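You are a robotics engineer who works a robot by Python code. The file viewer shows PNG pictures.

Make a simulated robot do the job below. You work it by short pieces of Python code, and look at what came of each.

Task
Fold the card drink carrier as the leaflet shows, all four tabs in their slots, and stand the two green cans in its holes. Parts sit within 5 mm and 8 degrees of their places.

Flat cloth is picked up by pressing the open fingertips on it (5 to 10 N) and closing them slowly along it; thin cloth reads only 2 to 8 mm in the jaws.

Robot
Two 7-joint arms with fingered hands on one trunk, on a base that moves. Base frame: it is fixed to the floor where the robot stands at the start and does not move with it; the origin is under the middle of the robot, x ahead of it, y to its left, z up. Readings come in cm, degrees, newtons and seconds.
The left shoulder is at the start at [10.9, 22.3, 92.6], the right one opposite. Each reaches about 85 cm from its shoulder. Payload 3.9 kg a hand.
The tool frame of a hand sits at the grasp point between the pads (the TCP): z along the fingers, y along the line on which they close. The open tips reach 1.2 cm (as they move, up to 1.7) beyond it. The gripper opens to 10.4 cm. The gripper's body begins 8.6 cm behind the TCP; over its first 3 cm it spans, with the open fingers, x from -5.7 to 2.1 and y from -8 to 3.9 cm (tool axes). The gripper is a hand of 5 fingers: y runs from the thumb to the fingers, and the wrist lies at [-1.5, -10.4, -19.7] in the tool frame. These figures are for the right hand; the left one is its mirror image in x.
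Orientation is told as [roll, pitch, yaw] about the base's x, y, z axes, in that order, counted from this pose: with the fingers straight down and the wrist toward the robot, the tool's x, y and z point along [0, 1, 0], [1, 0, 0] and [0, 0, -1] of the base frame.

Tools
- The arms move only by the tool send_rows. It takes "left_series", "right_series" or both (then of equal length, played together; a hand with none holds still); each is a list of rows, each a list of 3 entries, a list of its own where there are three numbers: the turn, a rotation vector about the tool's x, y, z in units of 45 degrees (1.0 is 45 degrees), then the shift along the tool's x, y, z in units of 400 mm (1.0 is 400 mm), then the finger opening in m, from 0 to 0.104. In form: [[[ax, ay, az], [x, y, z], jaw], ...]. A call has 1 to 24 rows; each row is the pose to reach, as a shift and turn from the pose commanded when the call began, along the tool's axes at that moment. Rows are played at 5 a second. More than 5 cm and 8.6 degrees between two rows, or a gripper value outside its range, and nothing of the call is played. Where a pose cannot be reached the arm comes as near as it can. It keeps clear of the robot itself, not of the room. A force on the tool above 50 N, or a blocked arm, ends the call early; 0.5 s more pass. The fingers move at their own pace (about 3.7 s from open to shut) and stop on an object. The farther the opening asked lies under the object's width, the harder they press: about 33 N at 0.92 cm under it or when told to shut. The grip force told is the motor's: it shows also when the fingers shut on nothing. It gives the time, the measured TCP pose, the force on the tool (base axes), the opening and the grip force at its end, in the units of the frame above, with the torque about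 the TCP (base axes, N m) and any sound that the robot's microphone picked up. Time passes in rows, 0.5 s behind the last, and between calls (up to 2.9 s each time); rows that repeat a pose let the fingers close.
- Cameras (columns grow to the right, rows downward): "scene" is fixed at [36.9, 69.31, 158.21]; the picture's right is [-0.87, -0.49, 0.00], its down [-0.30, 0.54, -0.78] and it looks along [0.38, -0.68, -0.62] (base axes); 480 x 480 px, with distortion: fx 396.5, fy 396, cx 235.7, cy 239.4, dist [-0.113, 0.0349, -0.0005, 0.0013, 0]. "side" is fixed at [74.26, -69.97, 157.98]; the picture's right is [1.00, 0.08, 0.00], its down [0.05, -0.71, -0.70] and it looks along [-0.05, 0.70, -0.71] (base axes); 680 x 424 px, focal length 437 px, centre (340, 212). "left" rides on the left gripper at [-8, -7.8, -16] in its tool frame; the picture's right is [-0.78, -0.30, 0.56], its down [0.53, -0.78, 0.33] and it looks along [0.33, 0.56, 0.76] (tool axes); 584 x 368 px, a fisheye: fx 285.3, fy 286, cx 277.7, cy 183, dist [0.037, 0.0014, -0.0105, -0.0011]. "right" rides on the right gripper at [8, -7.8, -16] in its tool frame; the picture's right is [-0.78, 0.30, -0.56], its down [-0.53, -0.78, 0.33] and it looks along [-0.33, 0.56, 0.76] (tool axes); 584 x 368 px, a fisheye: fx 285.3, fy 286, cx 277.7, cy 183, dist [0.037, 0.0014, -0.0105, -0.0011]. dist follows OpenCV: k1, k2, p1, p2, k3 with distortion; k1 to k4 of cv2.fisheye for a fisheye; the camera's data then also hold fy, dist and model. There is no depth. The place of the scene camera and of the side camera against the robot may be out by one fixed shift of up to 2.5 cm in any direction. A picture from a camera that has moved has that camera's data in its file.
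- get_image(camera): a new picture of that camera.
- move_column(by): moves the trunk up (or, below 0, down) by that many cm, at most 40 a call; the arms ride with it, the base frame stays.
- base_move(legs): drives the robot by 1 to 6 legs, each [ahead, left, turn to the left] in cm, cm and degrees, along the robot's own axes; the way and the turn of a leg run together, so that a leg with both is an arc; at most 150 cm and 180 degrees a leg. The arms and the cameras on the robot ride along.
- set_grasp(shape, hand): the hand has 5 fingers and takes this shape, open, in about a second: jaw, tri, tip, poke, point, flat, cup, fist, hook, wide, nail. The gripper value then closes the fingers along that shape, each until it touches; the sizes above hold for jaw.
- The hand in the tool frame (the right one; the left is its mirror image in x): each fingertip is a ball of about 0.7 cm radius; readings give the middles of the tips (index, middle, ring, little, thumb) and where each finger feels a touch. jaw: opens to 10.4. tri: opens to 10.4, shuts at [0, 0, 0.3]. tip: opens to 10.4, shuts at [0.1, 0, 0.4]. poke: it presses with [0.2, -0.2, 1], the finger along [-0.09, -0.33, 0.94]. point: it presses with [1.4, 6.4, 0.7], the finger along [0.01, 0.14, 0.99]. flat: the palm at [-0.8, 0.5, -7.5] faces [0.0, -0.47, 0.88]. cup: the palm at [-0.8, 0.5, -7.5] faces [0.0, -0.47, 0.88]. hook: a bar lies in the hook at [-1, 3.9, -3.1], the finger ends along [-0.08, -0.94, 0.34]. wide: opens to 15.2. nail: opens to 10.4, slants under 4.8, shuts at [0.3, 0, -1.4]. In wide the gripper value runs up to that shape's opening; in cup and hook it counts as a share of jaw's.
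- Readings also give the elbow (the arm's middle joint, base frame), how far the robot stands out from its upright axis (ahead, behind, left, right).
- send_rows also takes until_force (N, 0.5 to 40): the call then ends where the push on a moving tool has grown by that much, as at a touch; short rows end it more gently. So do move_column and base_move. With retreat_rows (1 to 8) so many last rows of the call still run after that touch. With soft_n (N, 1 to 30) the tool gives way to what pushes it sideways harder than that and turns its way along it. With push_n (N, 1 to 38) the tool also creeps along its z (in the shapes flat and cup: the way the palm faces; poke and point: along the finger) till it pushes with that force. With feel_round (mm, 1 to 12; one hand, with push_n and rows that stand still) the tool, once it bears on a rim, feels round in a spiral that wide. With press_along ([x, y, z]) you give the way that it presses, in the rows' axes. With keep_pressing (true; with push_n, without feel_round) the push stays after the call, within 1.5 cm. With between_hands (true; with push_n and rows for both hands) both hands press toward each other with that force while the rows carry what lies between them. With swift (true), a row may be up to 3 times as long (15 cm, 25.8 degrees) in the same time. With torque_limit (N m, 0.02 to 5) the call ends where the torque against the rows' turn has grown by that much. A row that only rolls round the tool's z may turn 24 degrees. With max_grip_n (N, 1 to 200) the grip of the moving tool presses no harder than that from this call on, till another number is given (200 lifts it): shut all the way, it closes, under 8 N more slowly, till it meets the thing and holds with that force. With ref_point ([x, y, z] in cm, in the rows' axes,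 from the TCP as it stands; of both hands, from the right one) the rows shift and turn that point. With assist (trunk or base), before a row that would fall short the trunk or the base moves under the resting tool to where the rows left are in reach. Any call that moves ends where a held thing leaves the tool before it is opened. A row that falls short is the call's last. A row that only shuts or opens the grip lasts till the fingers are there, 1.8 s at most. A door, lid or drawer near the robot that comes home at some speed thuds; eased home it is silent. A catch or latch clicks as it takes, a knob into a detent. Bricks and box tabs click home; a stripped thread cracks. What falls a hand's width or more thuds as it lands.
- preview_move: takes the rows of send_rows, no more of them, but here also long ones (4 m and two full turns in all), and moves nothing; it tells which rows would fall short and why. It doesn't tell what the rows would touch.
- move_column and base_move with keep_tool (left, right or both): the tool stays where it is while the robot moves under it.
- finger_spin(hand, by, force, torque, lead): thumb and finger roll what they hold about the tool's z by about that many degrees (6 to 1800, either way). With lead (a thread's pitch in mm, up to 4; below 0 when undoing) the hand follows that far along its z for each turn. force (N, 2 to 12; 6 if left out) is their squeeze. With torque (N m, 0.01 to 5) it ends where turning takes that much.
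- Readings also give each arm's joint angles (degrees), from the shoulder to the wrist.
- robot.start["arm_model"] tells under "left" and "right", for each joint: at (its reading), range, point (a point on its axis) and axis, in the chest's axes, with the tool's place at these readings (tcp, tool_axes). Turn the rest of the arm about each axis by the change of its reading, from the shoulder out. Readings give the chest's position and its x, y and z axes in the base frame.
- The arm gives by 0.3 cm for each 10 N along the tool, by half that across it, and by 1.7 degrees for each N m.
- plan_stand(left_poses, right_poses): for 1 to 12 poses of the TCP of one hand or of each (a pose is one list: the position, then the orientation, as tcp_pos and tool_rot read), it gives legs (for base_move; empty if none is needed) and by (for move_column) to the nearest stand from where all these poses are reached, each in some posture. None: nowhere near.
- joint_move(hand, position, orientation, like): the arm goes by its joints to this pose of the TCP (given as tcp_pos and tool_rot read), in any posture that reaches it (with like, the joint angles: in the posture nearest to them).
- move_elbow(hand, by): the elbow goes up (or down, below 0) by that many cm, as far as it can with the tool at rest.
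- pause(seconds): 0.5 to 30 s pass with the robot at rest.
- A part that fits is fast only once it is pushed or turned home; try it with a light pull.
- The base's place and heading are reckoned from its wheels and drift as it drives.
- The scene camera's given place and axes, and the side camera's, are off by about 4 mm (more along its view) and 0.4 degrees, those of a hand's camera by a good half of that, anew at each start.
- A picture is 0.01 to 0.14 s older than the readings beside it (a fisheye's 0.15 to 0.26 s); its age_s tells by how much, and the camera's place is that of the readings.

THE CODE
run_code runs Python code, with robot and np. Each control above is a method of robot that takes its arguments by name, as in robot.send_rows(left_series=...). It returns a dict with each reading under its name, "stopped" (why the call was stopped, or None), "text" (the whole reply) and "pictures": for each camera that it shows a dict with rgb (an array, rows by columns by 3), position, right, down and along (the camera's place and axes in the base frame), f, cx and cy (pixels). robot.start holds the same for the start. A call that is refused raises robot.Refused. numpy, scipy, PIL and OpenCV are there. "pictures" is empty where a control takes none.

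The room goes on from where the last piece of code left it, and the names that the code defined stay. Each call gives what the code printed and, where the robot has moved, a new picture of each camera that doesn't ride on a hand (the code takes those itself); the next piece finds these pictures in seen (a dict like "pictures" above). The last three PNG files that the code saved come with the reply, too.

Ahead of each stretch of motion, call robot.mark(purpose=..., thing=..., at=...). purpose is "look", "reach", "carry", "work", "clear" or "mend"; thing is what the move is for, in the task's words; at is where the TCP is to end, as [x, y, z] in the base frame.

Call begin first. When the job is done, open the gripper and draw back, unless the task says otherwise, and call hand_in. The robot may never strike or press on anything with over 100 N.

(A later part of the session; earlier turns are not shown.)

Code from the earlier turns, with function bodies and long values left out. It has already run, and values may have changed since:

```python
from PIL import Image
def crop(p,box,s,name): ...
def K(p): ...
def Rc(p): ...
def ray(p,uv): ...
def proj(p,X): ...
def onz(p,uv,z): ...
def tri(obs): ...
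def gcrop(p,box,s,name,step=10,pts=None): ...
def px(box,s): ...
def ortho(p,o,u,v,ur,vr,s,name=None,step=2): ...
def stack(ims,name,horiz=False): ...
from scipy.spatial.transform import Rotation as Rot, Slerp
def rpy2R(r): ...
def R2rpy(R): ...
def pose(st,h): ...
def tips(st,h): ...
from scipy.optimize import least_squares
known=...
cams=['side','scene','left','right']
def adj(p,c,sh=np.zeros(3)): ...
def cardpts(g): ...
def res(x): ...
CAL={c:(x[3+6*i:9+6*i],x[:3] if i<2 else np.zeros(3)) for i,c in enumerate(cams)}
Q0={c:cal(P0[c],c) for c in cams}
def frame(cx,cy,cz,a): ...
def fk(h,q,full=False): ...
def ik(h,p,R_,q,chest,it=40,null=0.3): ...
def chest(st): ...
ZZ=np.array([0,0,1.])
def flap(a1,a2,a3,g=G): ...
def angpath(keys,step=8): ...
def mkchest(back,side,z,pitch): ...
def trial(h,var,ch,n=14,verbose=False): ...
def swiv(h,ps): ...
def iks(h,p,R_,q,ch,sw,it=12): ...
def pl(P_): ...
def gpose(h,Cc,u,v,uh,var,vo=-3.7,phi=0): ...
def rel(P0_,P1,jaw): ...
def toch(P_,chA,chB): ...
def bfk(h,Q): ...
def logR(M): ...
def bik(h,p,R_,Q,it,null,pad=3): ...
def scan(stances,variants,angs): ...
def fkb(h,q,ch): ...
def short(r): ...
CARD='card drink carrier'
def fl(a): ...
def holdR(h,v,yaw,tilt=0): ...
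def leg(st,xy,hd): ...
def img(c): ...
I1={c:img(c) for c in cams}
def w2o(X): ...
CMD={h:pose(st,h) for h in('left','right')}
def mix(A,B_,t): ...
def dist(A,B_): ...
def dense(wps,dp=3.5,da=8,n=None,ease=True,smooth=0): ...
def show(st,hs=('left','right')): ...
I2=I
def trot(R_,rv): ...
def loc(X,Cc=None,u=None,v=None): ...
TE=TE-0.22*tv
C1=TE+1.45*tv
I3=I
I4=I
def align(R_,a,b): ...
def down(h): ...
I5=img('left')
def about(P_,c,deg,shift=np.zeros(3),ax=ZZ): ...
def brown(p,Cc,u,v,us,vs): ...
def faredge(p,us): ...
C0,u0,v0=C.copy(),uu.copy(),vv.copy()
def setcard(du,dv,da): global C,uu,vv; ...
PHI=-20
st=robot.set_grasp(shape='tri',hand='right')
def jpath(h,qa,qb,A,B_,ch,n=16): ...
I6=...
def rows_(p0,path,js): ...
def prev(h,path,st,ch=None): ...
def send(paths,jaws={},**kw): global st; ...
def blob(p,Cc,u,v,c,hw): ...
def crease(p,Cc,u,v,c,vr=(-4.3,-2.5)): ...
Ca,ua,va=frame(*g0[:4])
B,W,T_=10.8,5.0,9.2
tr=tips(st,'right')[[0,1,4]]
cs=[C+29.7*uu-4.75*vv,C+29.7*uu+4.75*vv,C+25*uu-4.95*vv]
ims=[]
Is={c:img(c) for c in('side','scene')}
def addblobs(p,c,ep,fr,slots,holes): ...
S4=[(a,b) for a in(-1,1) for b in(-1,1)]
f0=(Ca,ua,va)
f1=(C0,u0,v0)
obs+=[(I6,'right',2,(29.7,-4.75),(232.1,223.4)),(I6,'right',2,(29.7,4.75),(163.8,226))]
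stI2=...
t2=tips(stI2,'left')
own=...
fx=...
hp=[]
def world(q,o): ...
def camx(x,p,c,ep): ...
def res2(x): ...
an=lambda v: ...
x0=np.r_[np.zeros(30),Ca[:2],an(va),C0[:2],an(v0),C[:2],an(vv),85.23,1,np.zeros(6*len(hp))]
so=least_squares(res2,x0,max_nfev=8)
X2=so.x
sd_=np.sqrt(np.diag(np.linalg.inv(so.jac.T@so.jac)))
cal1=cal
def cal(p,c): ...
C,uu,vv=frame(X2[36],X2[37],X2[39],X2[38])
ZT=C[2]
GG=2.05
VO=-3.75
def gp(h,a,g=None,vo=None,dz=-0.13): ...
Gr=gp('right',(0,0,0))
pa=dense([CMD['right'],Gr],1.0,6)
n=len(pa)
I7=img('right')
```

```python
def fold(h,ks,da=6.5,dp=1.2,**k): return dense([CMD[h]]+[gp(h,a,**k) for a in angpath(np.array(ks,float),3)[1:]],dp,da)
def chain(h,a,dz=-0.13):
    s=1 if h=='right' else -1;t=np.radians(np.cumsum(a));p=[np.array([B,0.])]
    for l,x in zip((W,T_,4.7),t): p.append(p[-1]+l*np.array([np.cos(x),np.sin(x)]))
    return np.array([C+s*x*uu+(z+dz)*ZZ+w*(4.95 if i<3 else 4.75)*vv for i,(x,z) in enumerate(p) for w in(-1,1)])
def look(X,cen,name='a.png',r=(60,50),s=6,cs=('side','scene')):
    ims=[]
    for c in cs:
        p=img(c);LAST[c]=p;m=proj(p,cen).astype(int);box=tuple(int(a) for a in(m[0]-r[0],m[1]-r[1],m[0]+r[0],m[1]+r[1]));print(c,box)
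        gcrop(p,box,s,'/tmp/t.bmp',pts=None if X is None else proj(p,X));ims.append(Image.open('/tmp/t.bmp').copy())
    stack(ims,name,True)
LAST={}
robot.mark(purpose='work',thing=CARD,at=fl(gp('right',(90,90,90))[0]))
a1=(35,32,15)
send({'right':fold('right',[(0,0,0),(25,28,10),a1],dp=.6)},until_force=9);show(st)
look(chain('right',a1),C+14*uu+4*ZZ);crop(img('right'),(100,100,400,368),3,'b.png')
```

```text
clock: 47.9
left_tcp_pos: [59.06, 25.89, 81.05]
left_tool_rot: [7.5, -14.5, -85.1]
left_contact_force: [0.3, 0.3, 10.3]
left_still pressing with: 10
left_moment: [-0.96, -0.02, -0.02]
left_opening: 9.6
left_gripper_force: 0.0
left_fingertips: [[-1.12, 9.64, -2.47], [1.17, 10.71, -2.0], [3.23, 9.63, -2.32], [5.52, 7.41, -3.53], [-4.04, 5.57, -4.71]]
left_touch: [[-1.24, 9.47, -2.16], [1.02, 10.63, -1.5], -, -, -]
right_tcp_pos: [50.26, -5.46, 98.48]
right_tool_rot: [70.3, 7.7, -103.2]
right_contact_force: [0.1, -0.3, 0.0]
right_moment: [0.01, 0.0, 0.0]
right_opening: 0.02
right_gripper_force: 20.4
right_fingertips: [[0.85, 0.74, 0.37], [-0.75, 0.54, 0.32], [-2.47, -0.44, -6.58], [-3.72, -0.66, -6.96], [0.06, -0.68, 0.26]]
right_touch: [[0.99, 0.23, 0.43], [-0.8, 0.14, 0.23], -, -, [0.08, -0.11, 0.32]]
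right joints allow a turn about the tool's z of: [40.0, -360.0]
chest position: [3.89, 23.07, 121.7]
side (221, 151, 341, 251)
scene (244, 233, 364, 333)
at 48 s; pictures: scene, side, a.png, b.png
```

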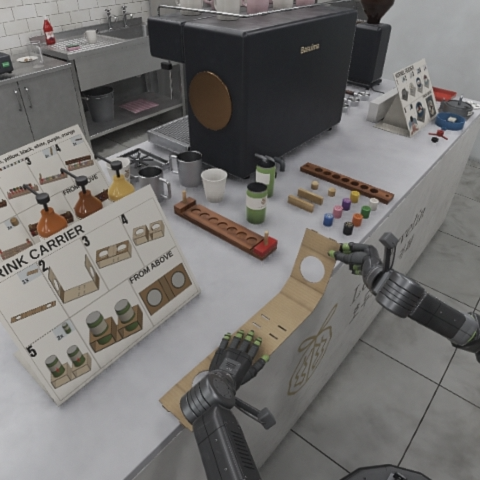

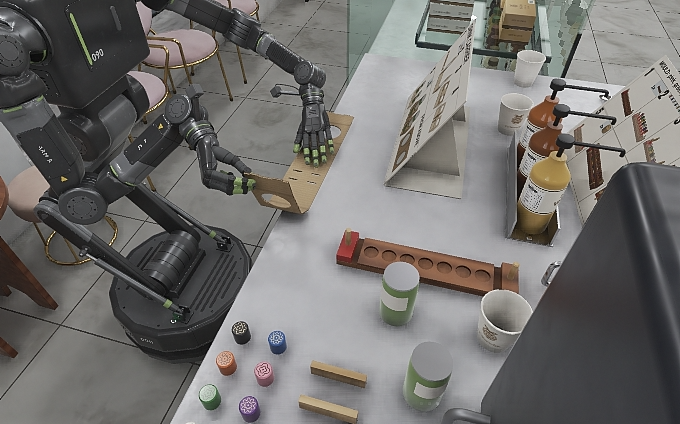

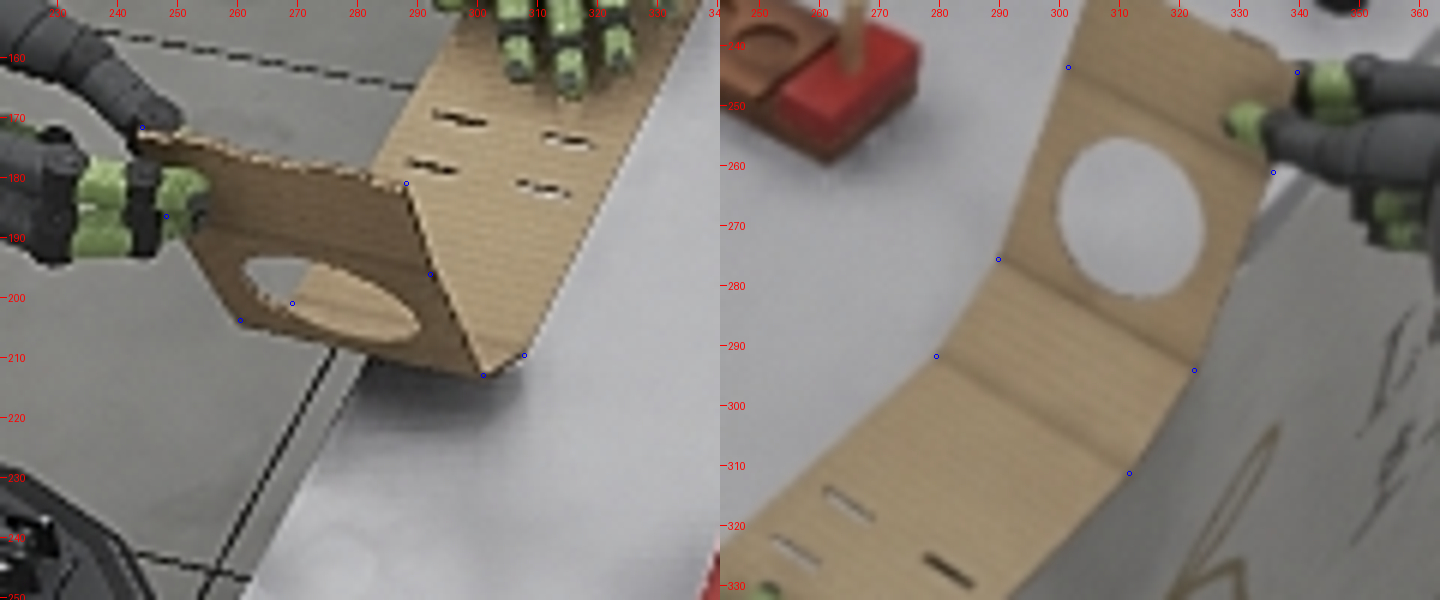

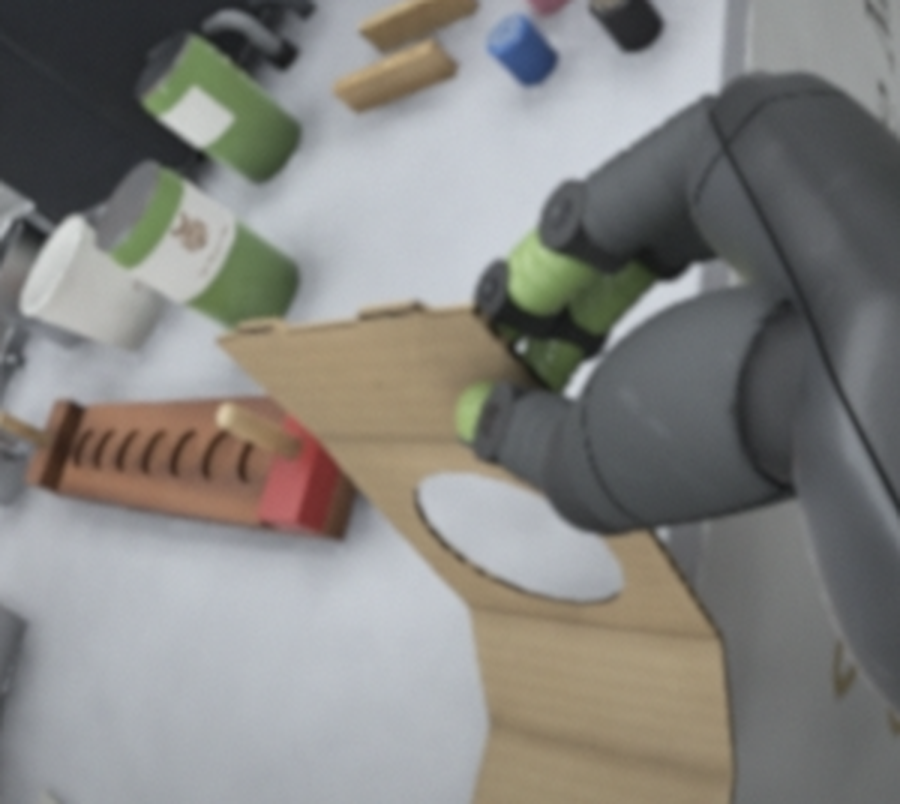

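```python
def angs(ut,ht,t=270,L=5.0):
    x=ut-L*np.cos(np.radians(t))-B;z=ht-L*np.sin(np.radians(t))
    a2=np.arccos((x*x+z*z-W*W-T_*T_)/(2*W*T_));a1=np.arctan2(z,x)-np.arctan2(T_*np.sin(a2),W+T_*np.cos(a2))
    return np.degrees(a1),np.degrees(a2),t-np.degrees(a1+a2)
a2=angs(1.62,1.2);print(a2)
pa=fold('right',[a1,(68,45,35),(84,66,78),a2],da=7.5,dp=1.5);print(len(pa))
r=short(prev('right',pa[1::2]+[gp('right',(90,90,90))],st));print(r)
if r.startswith('every'):
    send({'right':pa});show(st);print(st['right_joint angles'])
    look(chain('right',a2),C+4*uu+3*ZZ,r=(45,38),s=8)
    I=img('left');gcrop(I,(200,0,440,170),6,'b.png',pts=proj(I,chain('right',a2)));crop(img('right'),(100,100,400,368),3,'c.png')
```

```text
(np.float64(90.67200149272102), np.float64(81.83112086168103), np.float64(97.49687764559795))
27
every row is in reach
clock: 54.6
left_tcp_pos: [58.97, 25.92, 81.05]
left_tool_rot: [7.7, -14.4, -85.4]
left_contact_force: [0.6, 2.5, 10.8]
left_still pressing with: 10
left_moment: [-1.03, 0.0, -0.01]
left_opening: 0.02
left_gripper_force: 0.0
left_fingertips: [[-1.19, 9.7, -2.57], [1.15, 10.74, -2.04], [3.23, 9.63, -2.32], [5.52, 7.41, -3.53], [-4.04, 5.57, -4.71]]
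left_touch: [[-1.15, 9.63, -2.11], [1.11, 10.54, -1.63], -, -, -]
right_tcp_pos: [54.14, 11.17, 89.16]
right_tool_rot: [-110.1, 0.1, 77.1]
right_contact_force: [-0.3, 0.0, 0.6]
right_moment: [0.05, 0.0, 0.05]
right_opening: 0.02
right_gripper_force: 19.6
right_fingertips: [[1.04, 0.72, 0.42], [-0.91, 0.47, 0.3], [-2.47, -0.44, -6.58], [-3.72, -0.66, -6.96], [0.06, -0.69, 0.17]]
right_touch: [[0.96, 0.32, 0.33], [-0.79, -0.07, 0.31], -, -, [-0.04, -0.19, 0.29]]
right joints allow a turn about the tool's z of: [100.0, -190.0]
chest position: [3.99, 22.99, 121.75]
[34.7, 28.9, -85.8, 87.3, -100.5, -49.0, 39.6]
side (252, 139, 342, 215)
scene (234, 270, 324, 346)
at 55 s; pictures: scene, side, a.png, b.png, c.png
```

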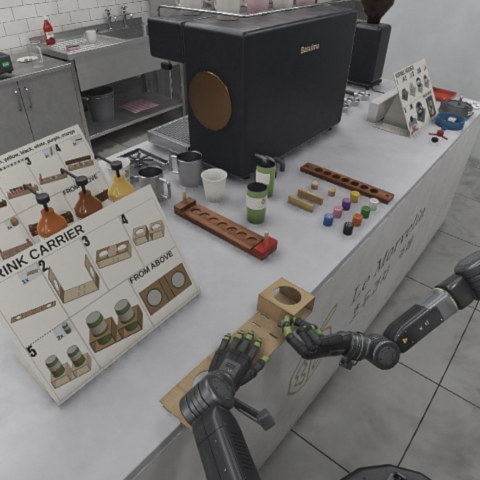

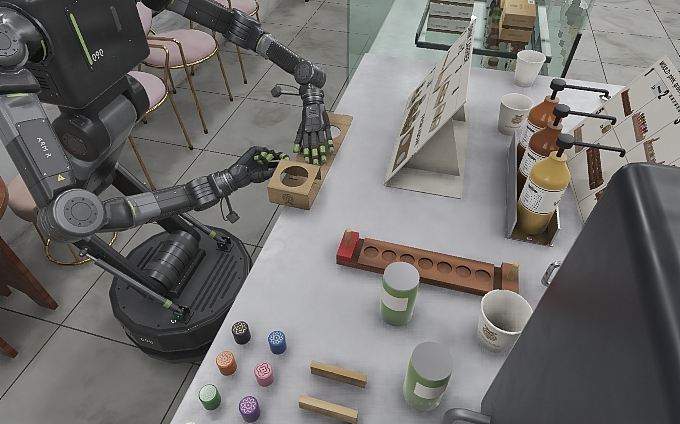

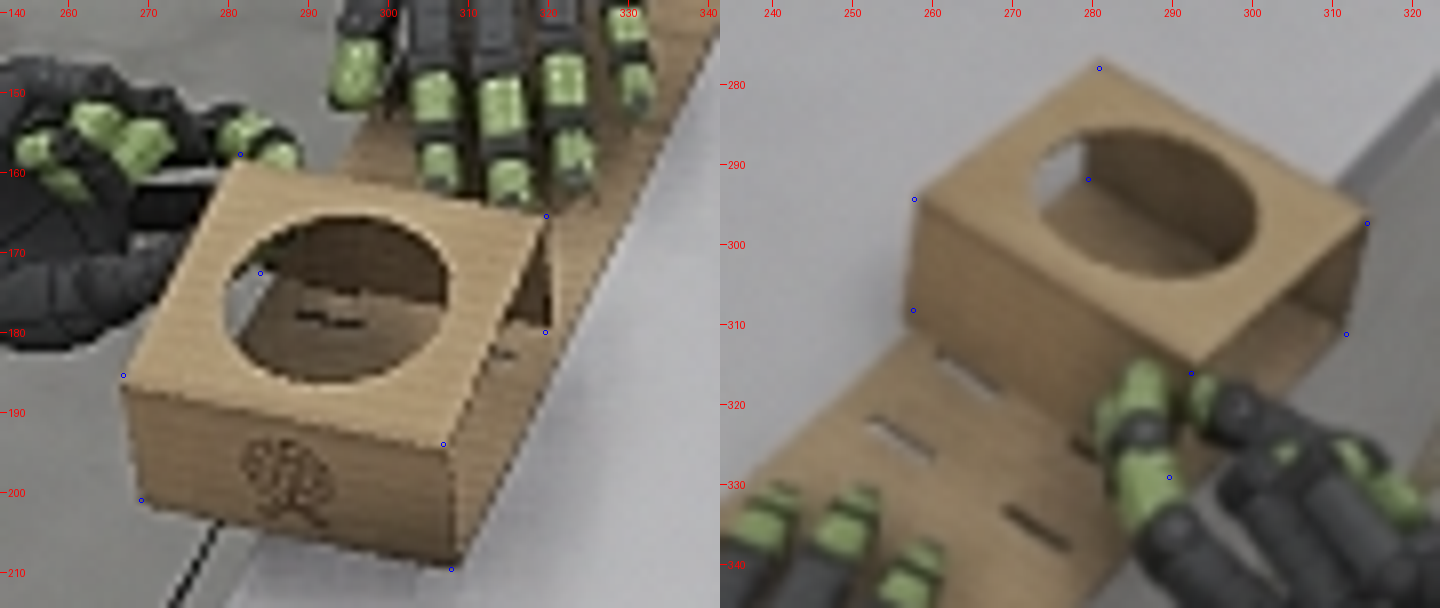

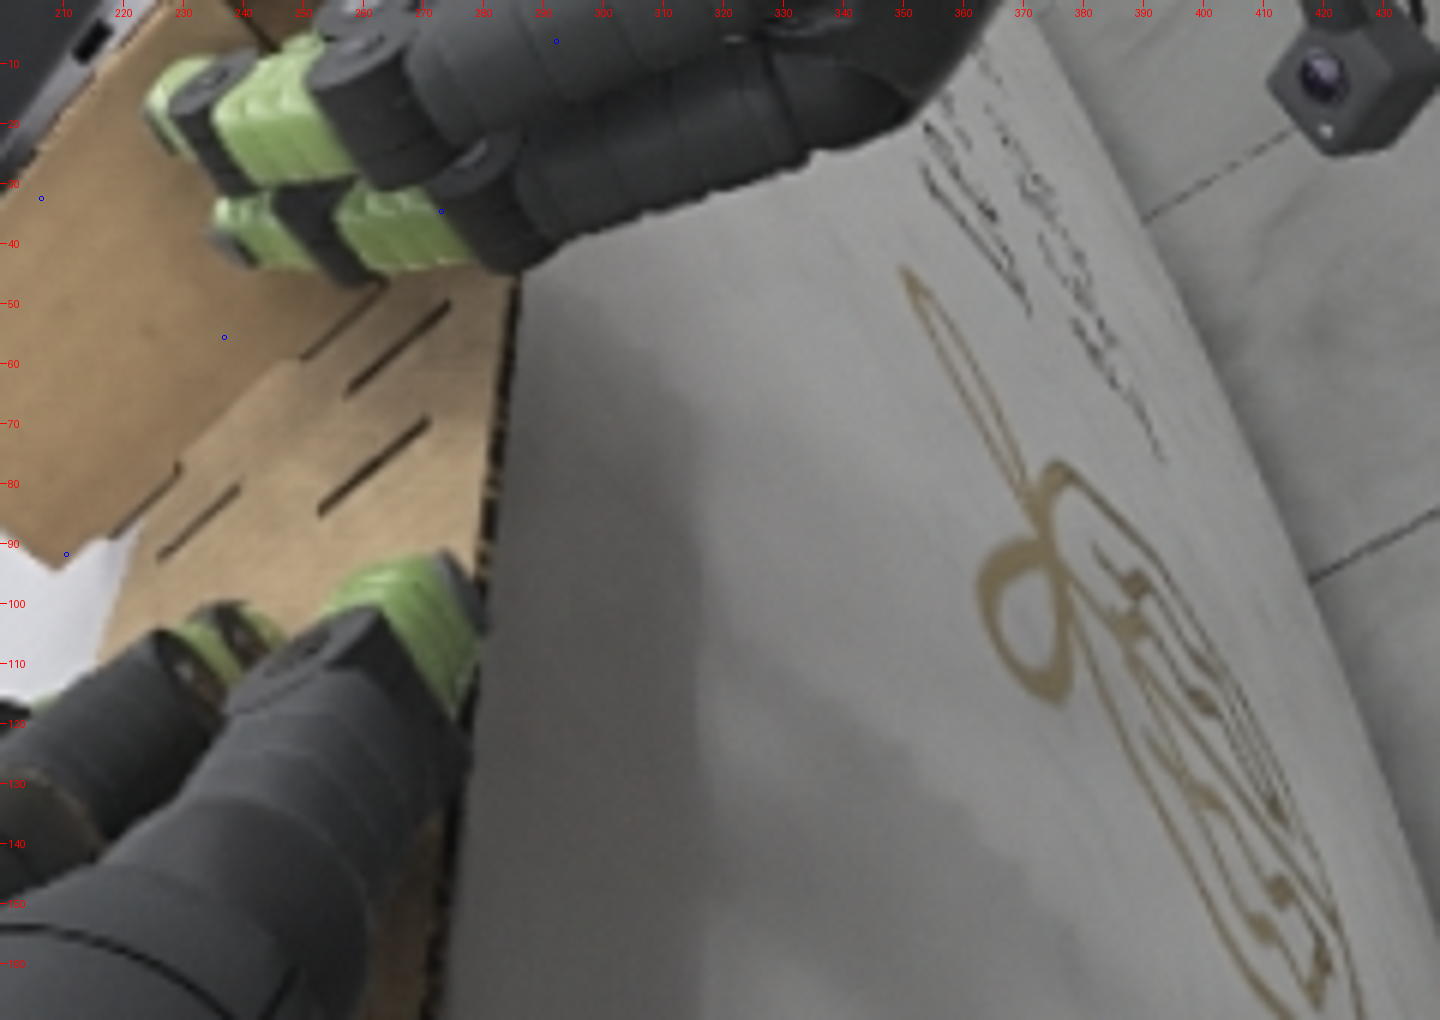

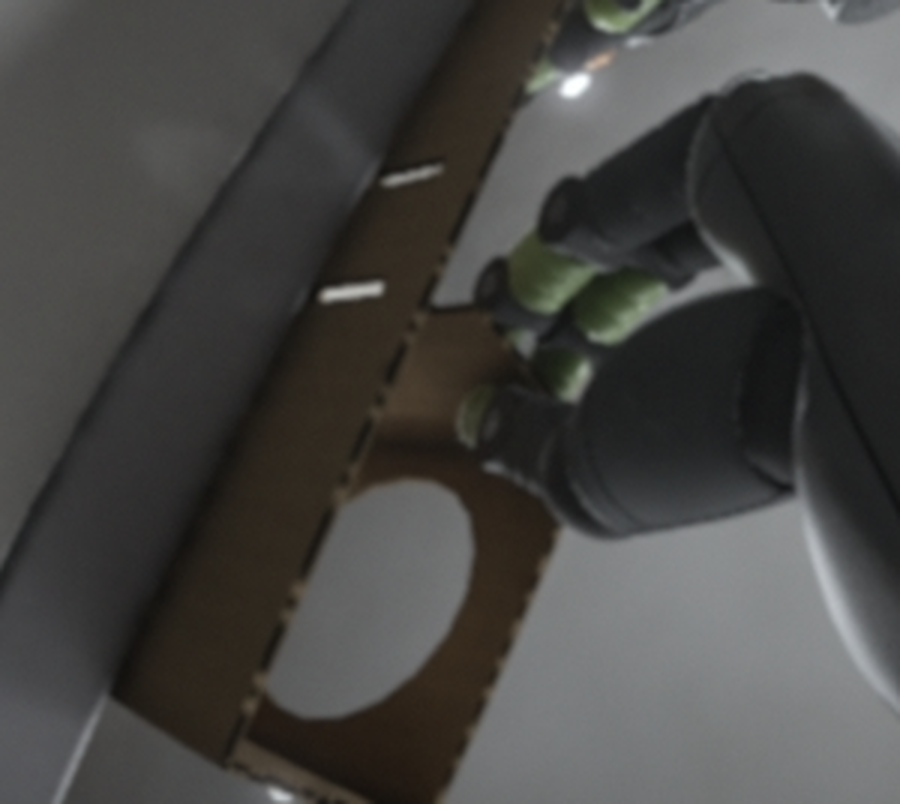

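```python
def onplane(p,uv,o,n):
    d=ray(p,uv);return p['position']+d*((o-p['position'])@n)/(d@n)
f=px((200,0),6)
for sl,tb in(((398,349),(344,323)),((199.5,522),(145,504))):
    S=onz(I,f(*sl),ZT);Tb=onplane(I,f(*tb),S,vv);print(loc(S),loc(Tb),loc(Tb)-loc(S))
print(loc(onz(I,f(374,467),ZT)),loc(I['position']))
print('corner',loc(onplane(I,f(60,570),S+2.25*vv,vv)))
Ir=img('right');f2=px((100,100),3)
for uv in((352,291),(412,174)): print(loc(onz(Ir,f2(*uv),ZT-.12)))
print(loc(tips(st,'right')),loc(pose(st,'right')[0]),loc(CMD['right'][0]))
gcrop(I,(200,35,290,105),14,'b.png')
```

```text
[ 2.09 -2.29  0.  ] [ 1.61 -2.29  1.05] [-0.48  0.    1.05]
[2.04 2.76 0.  ] [1.53 2.76 1.07] [-0.5  -0.    1.07]
[-1.23 -2.39  0.  ] [-21.34 -14.97   7.94]
corner [1.47 5.01 1.29]
[ 1.31 -2.39 -0.12]
[-2.02 -2.43 -0.12]
[[  0.82  -3.1    3.14]
 [  1.07  -3.88   4.93]
 [  2.02 -10.88   4.03]
 [  2.24 -11.66   5.08]
 [  2.23  -3.67   3.98]] [ 1.54 -3.85  3.97] [ 1.62 -3.75  4.02]
at 55 s; pictures: b.png
```

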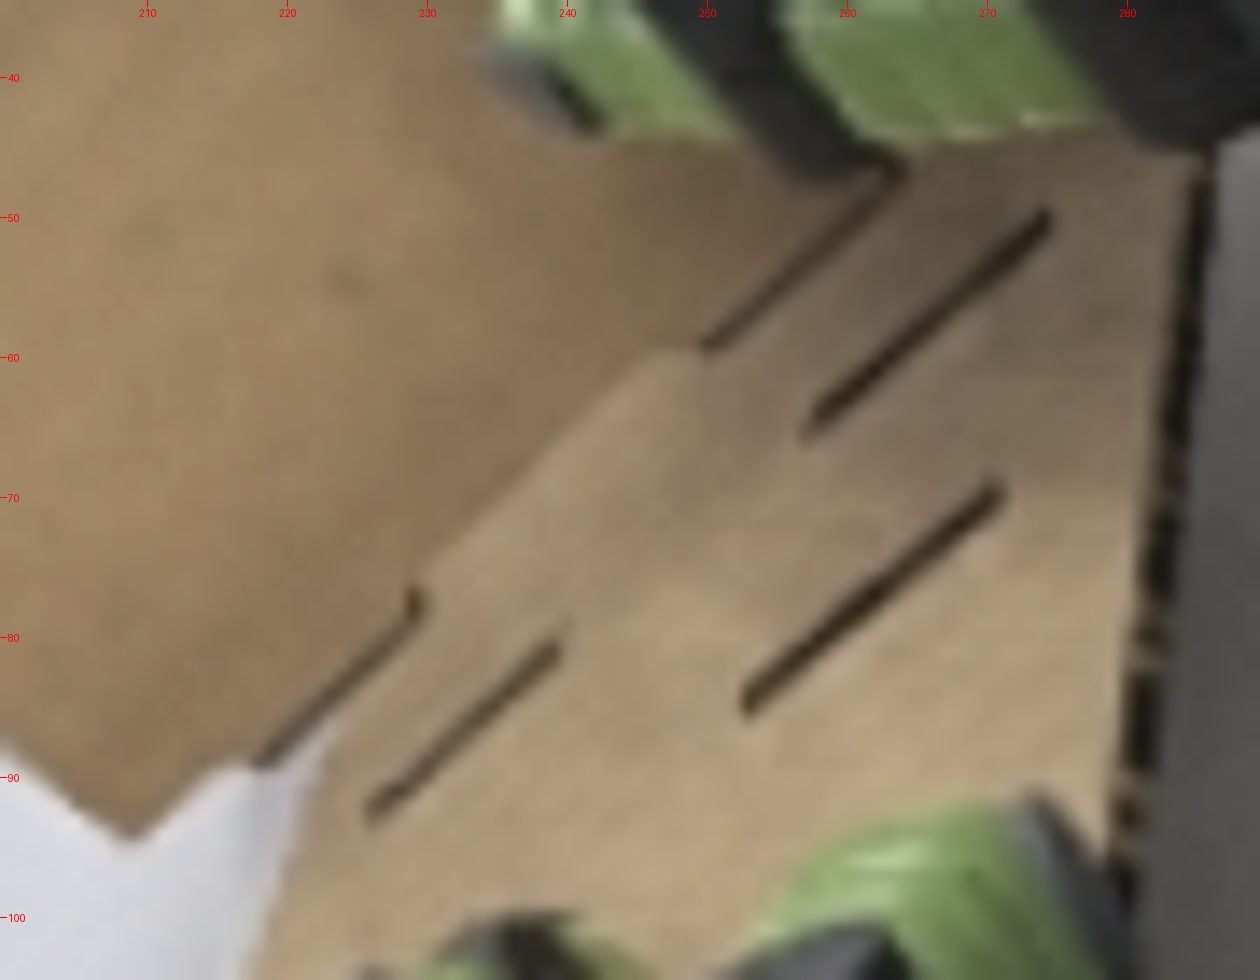

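```python
a3=angs(1.97,0.35,274);print(a3)
send({'right':dense([CMD['right'],gp('right',a3)],.3,2)});show(st,['right'])
I=img('left');gcrop(I,(200,35,290,105),14,'b.png')
look(None,C+4*uu+3*ZZ,r=(35,30),s=10);crop(img('right'),(180,130,330,260),7,'c.png')
```

```text
(np.float64(89.82797030891987), np.float64(88.06753848770967), np.float64(96.10449120337046))
clock: 56.0
right_tcp_pos: [54.14, 11.07, 88.24]
right_tool_rot: [-110.1, 3.8, 77.1]
right_contact_force: [-0.3, 1.4, -1.0]
right_moment: [0.03, 0.0, 0.04]
right_opening: 0.02
right_gripper_force: 20.0
right_fingertips: [[0.94, 0.72, 0.38], [-0.89, 0.47, 0.39], [-2.47, -0.44, -6.58], [-3.72, -0.66, -6.96], [0.06, -0.69, 0.17]]
right_touch: [[1.01, 0.19, 0.44], [-0.93, 0.01, 0.32], -, -, [-0.14, -0.23, 0.31]]
right joints allow a turn about the tool's z of: [100.0, -190.0]
chest position: [3.97, 23.0, 121.75]
side (262, 147, 332, 207)
scene (244, 278, 314, 338)
at 56 s; pictures: scene, side, b.png, a.png, c.png
```

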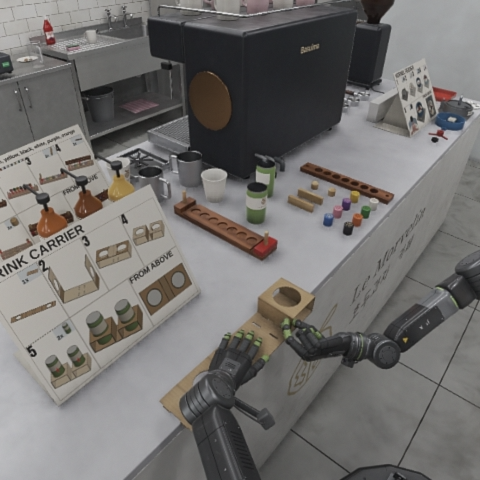

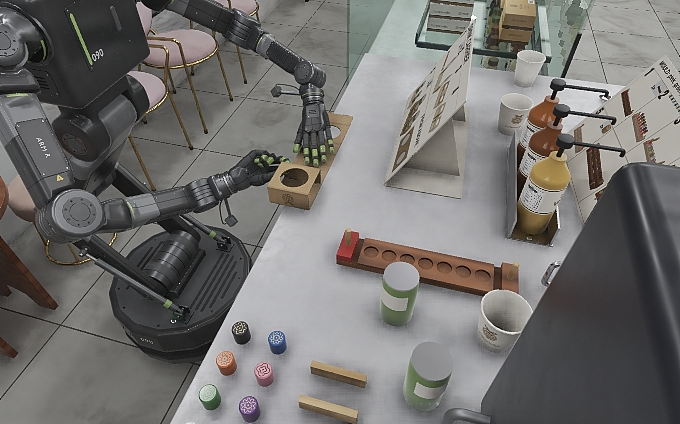

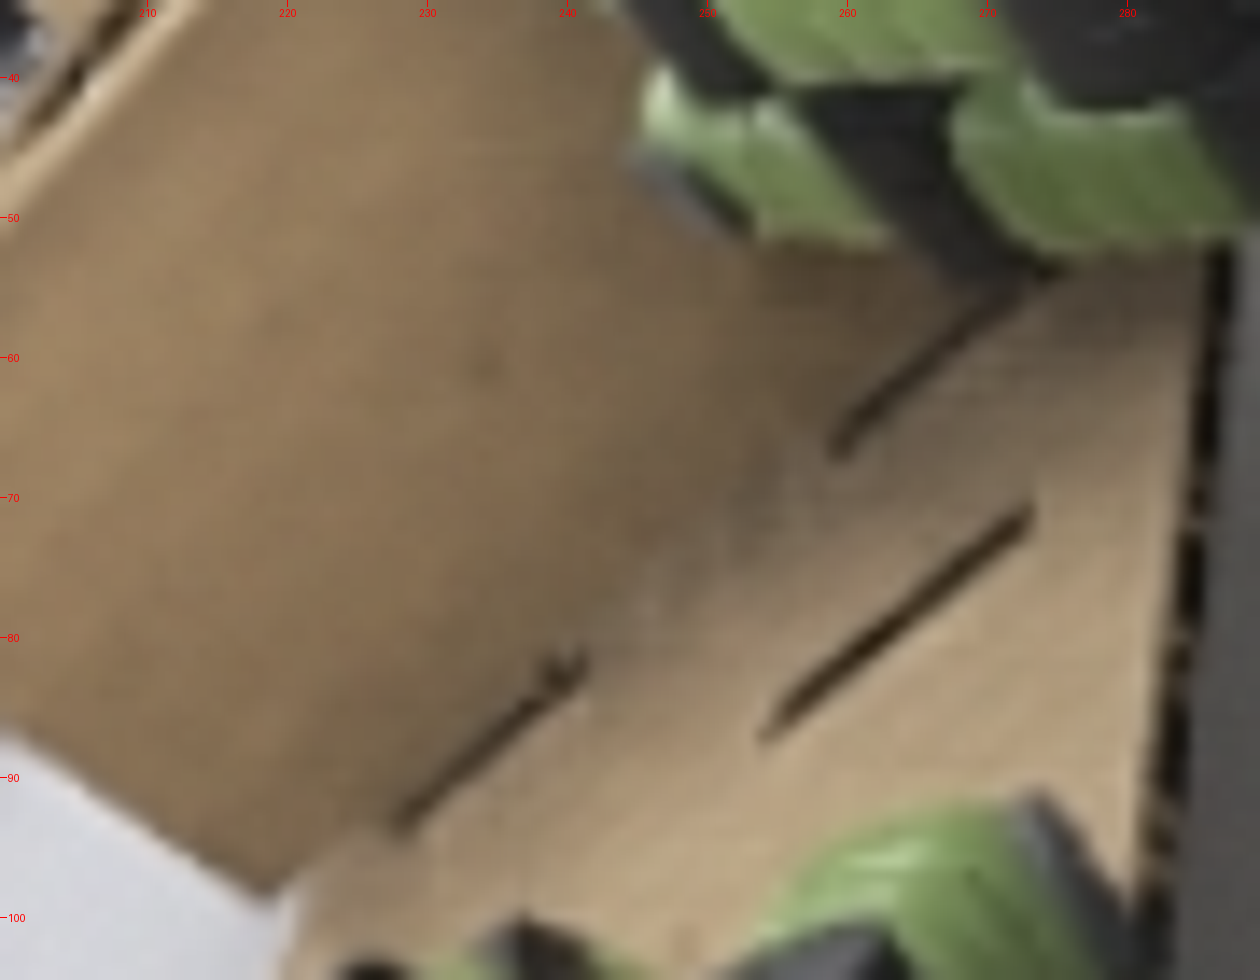

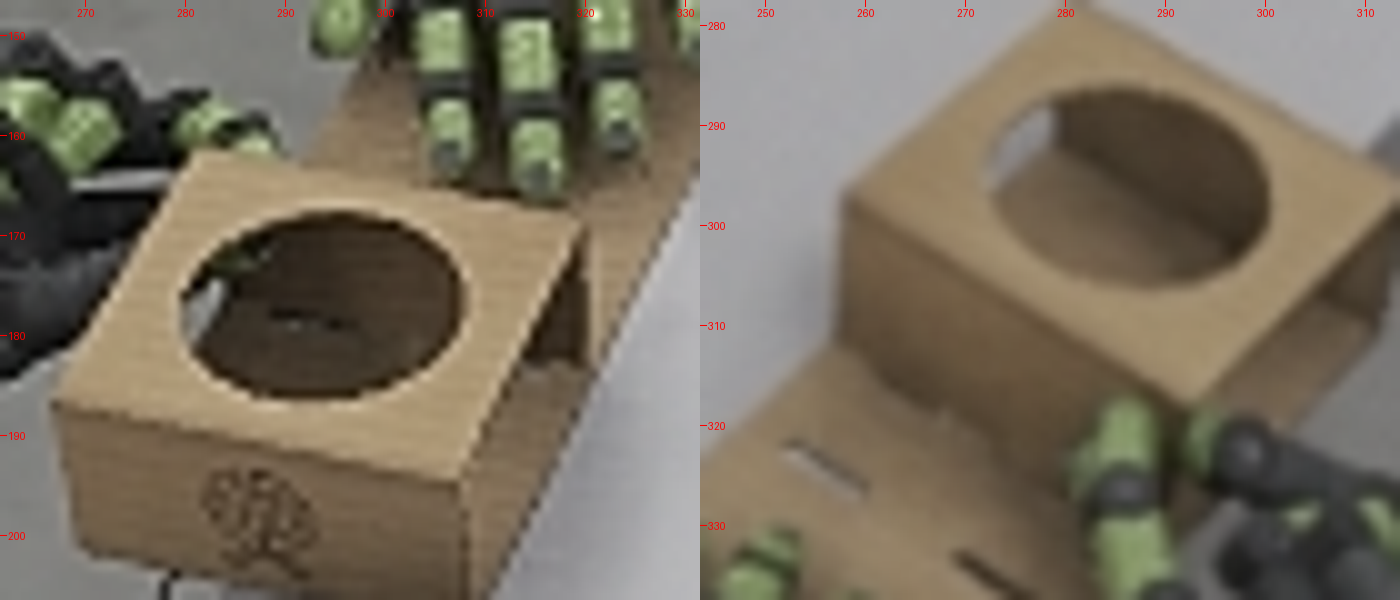

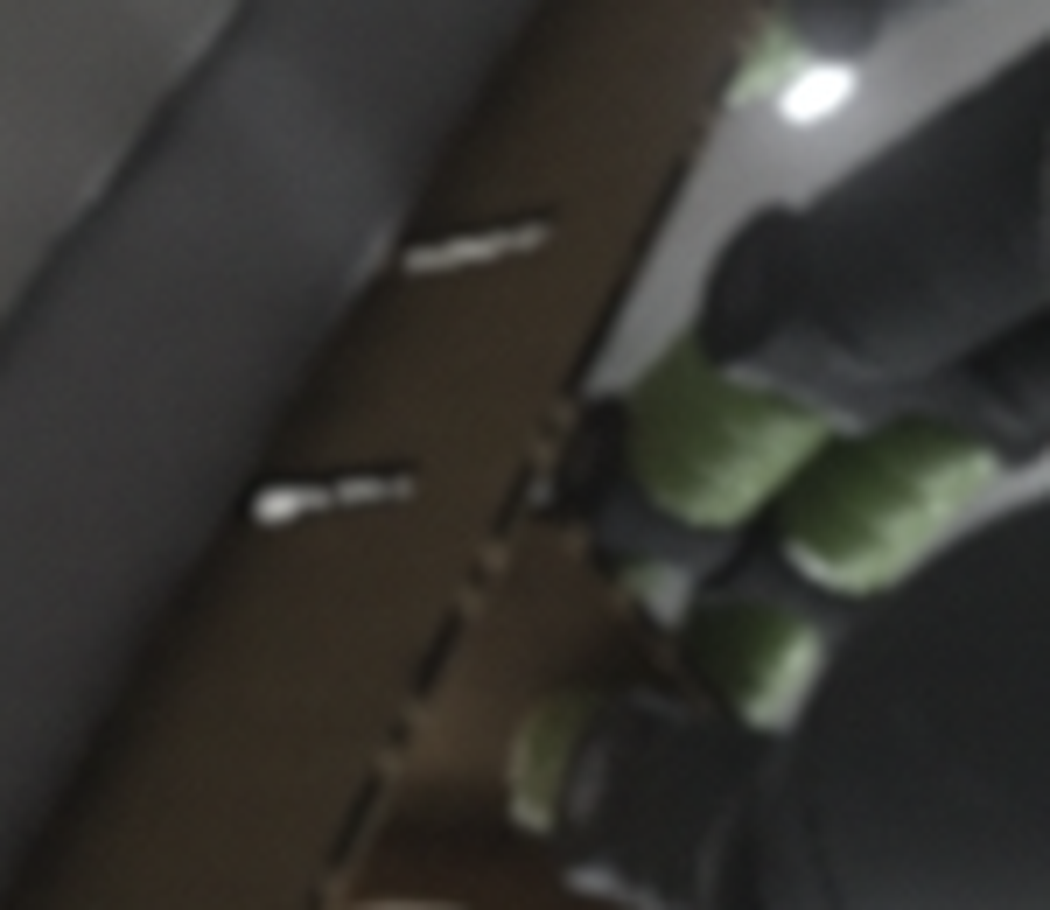

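```python
A=CMD['right']
send({'right':dense([A,(A[0]-0.7*ZZ,A[1])],.1,2,ease=False)},until_force=7);show(st);print(loc(pose(st,'right')[0]))
I=img('left');gcrop(I,(200,35,290,105),14,'b.png')
look(None,C+4*uu+3*ZZ,r=(35,30),s=10);crop(img('right'),(180,130,330,260),7,'c.png')
```

```text
clock: 57.9
left_tcp_pos: [58.96, 25.83, 81.18]
left_tool_rot: [7.7, -14.6, -85.6]
left_contact_force: [0.6, 1.1, 10.6]
left_still pressing with: 10
left_moment: [-1.01, 0.0, 0.0]
left_opening: 9.57
left_gripper_force: 0.0
left_fingertips: [[-1.21, 9.61, -2.57], [1.02, 10.66, -2.05], [3.23, 9.63, -2.32], [5.52, 7.41, -3.53], [-4.04, 5.57, -4.71]]
left_touch: [[-1.19, 9.46, -1.94], [0.98, 10.45, -1.48], -, -, -]
right_tcp_pos: [54.04, 11.07, 87.91]
right_tool_rot: [-110.4, 3.9, 77.0]
right_contact_force: [0.5, -0.7, 6.5]
right_moment: [0.05, -0.05, 0.0]
right_opening: 0.02
right_gripper_force: 19.8
right_fingertips: [[0.96, 0.6, 0.41], [-0.89, 0.47, 0.39], [-2.47, -0.44, -6.58], [-3.72, -0.66, -6.96], [-0.07, -0.66, 0.2]]
right_touch: [[0.86, 0.19, 0.31], [-0.86, 0.0, 0.39], -, -, [-0.09, -0.18, 0.36]]
right joints allow a turn about the tool's z of: [90.0, -180.0]
chest position: [3.88, 23.09, 121.67]
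heard: click, click
[ 1.66 -3.92  2.72]
side (262, 147, 332, 207)
scene (244, 278, 314, 338)
at 58 s; pictures: scene, side, b.png, a.png, c.png
```

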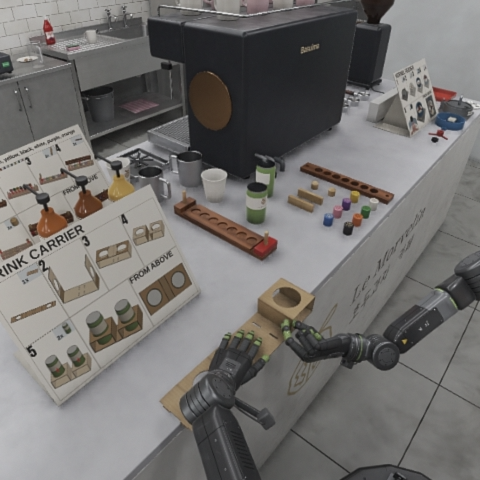

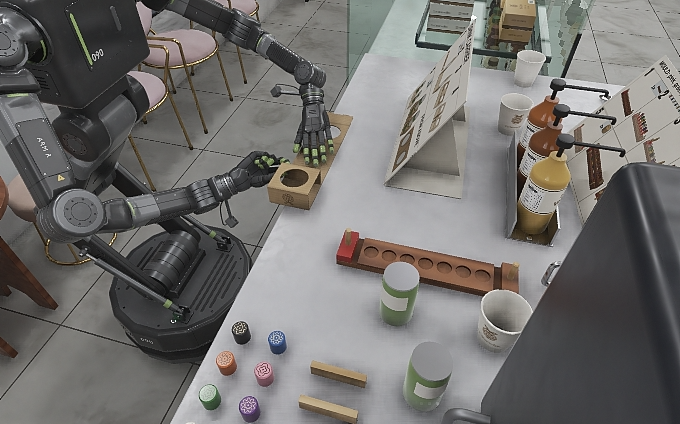

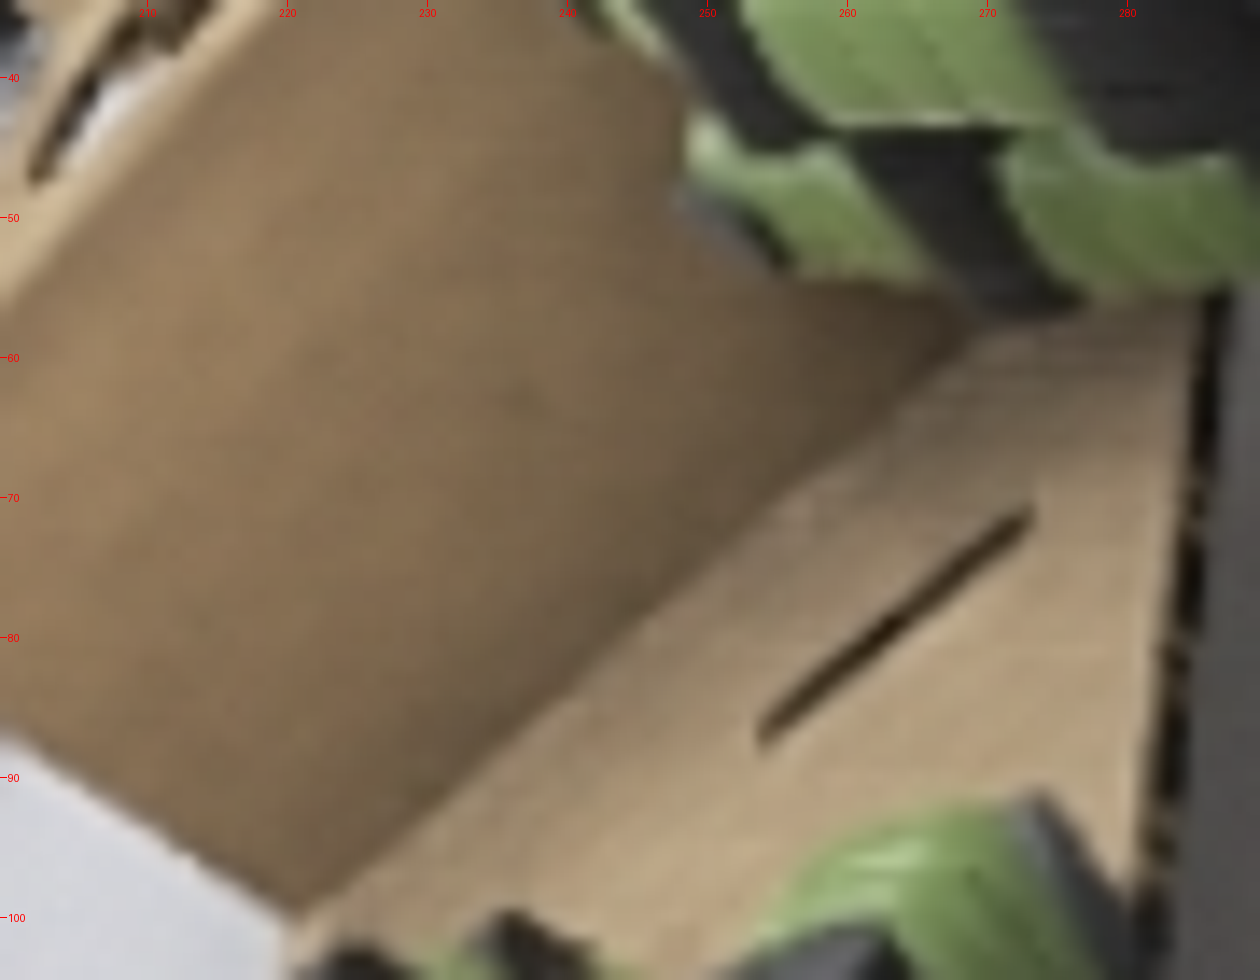

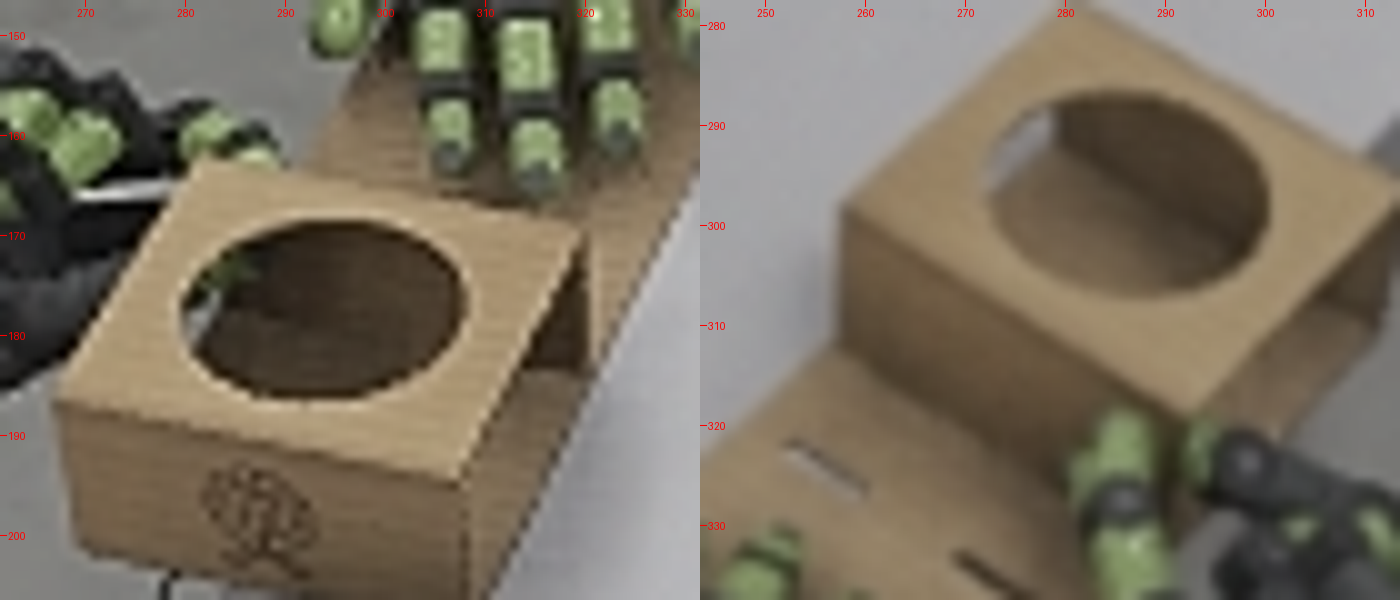

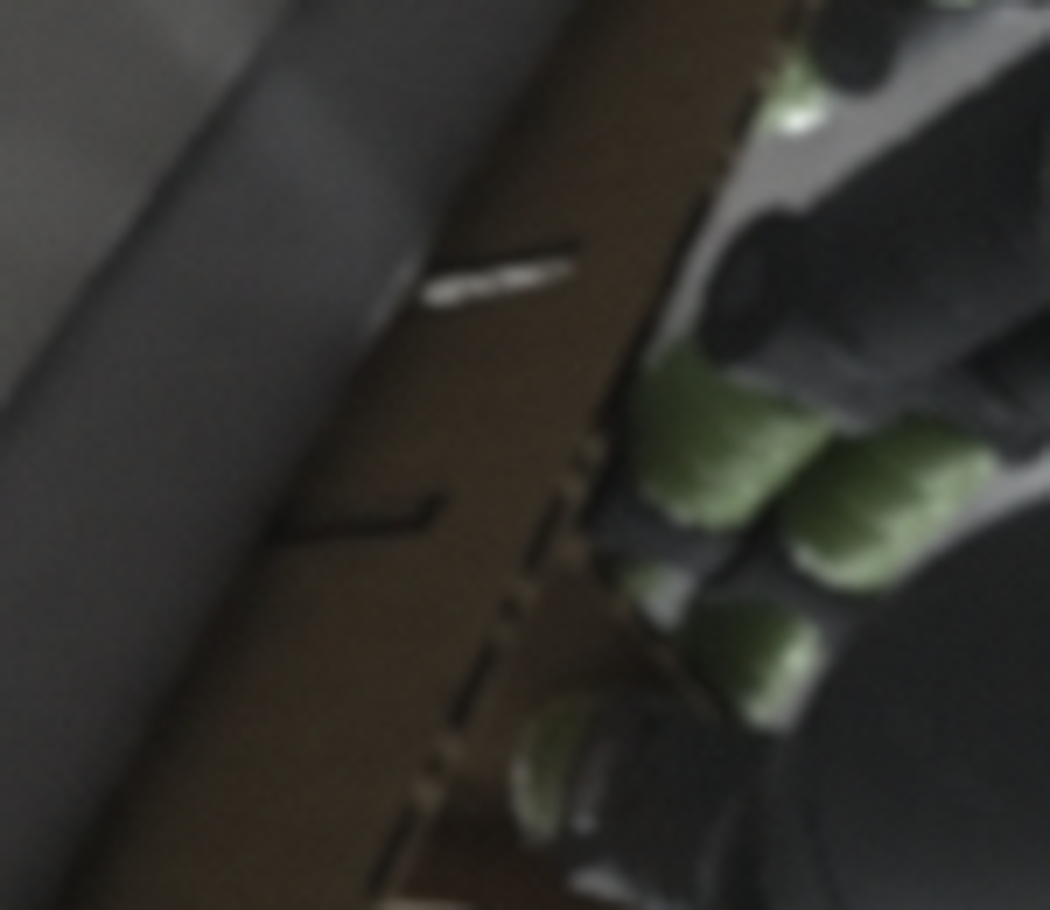

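```python
A=CMD['right'];Up=(A[0]+0.55*ZZ,A[1])
send({'right':dense([A,Up],.2,2,ease=False)+[Up]*2});show(st,['right'])
I=img('left');gcrop(I,(200,35,290,105),10,'b.png')
```

```text
clock: 60.2
right_tcp_pos: [54.06, 11.13, 88.22]
right_tool_rot: [-110.1, 3.8, 77.1]
right_contact_force: [0.9, -1.0, 0.5]
right_mean force: [0.81, 0.33, -0.7]
right_moment: [0.08, -0.04, 0.04]
right_opening: 0.02
right_gripper_force: 19.6
right_fingertips: [[0.96, 0.6, 0.41], [-0.89, 0.47, 0.39], [-2.47, -0.44, -6.58], [-3.72, -0.66, -6.96], [0.02, -0.69, 0.3]]
right_touch: [[1.0, 0.18, 0.31], [-0.95, 0.01, 0.27], -, -, [-0.02, -0.15, 0.32]]
right joints allow a turn about the tool's z of: [100.0, -190.0]
chest position: [3.93, 23.04, 121.71]
at 60 s; pictures: scene, side, b.png
```

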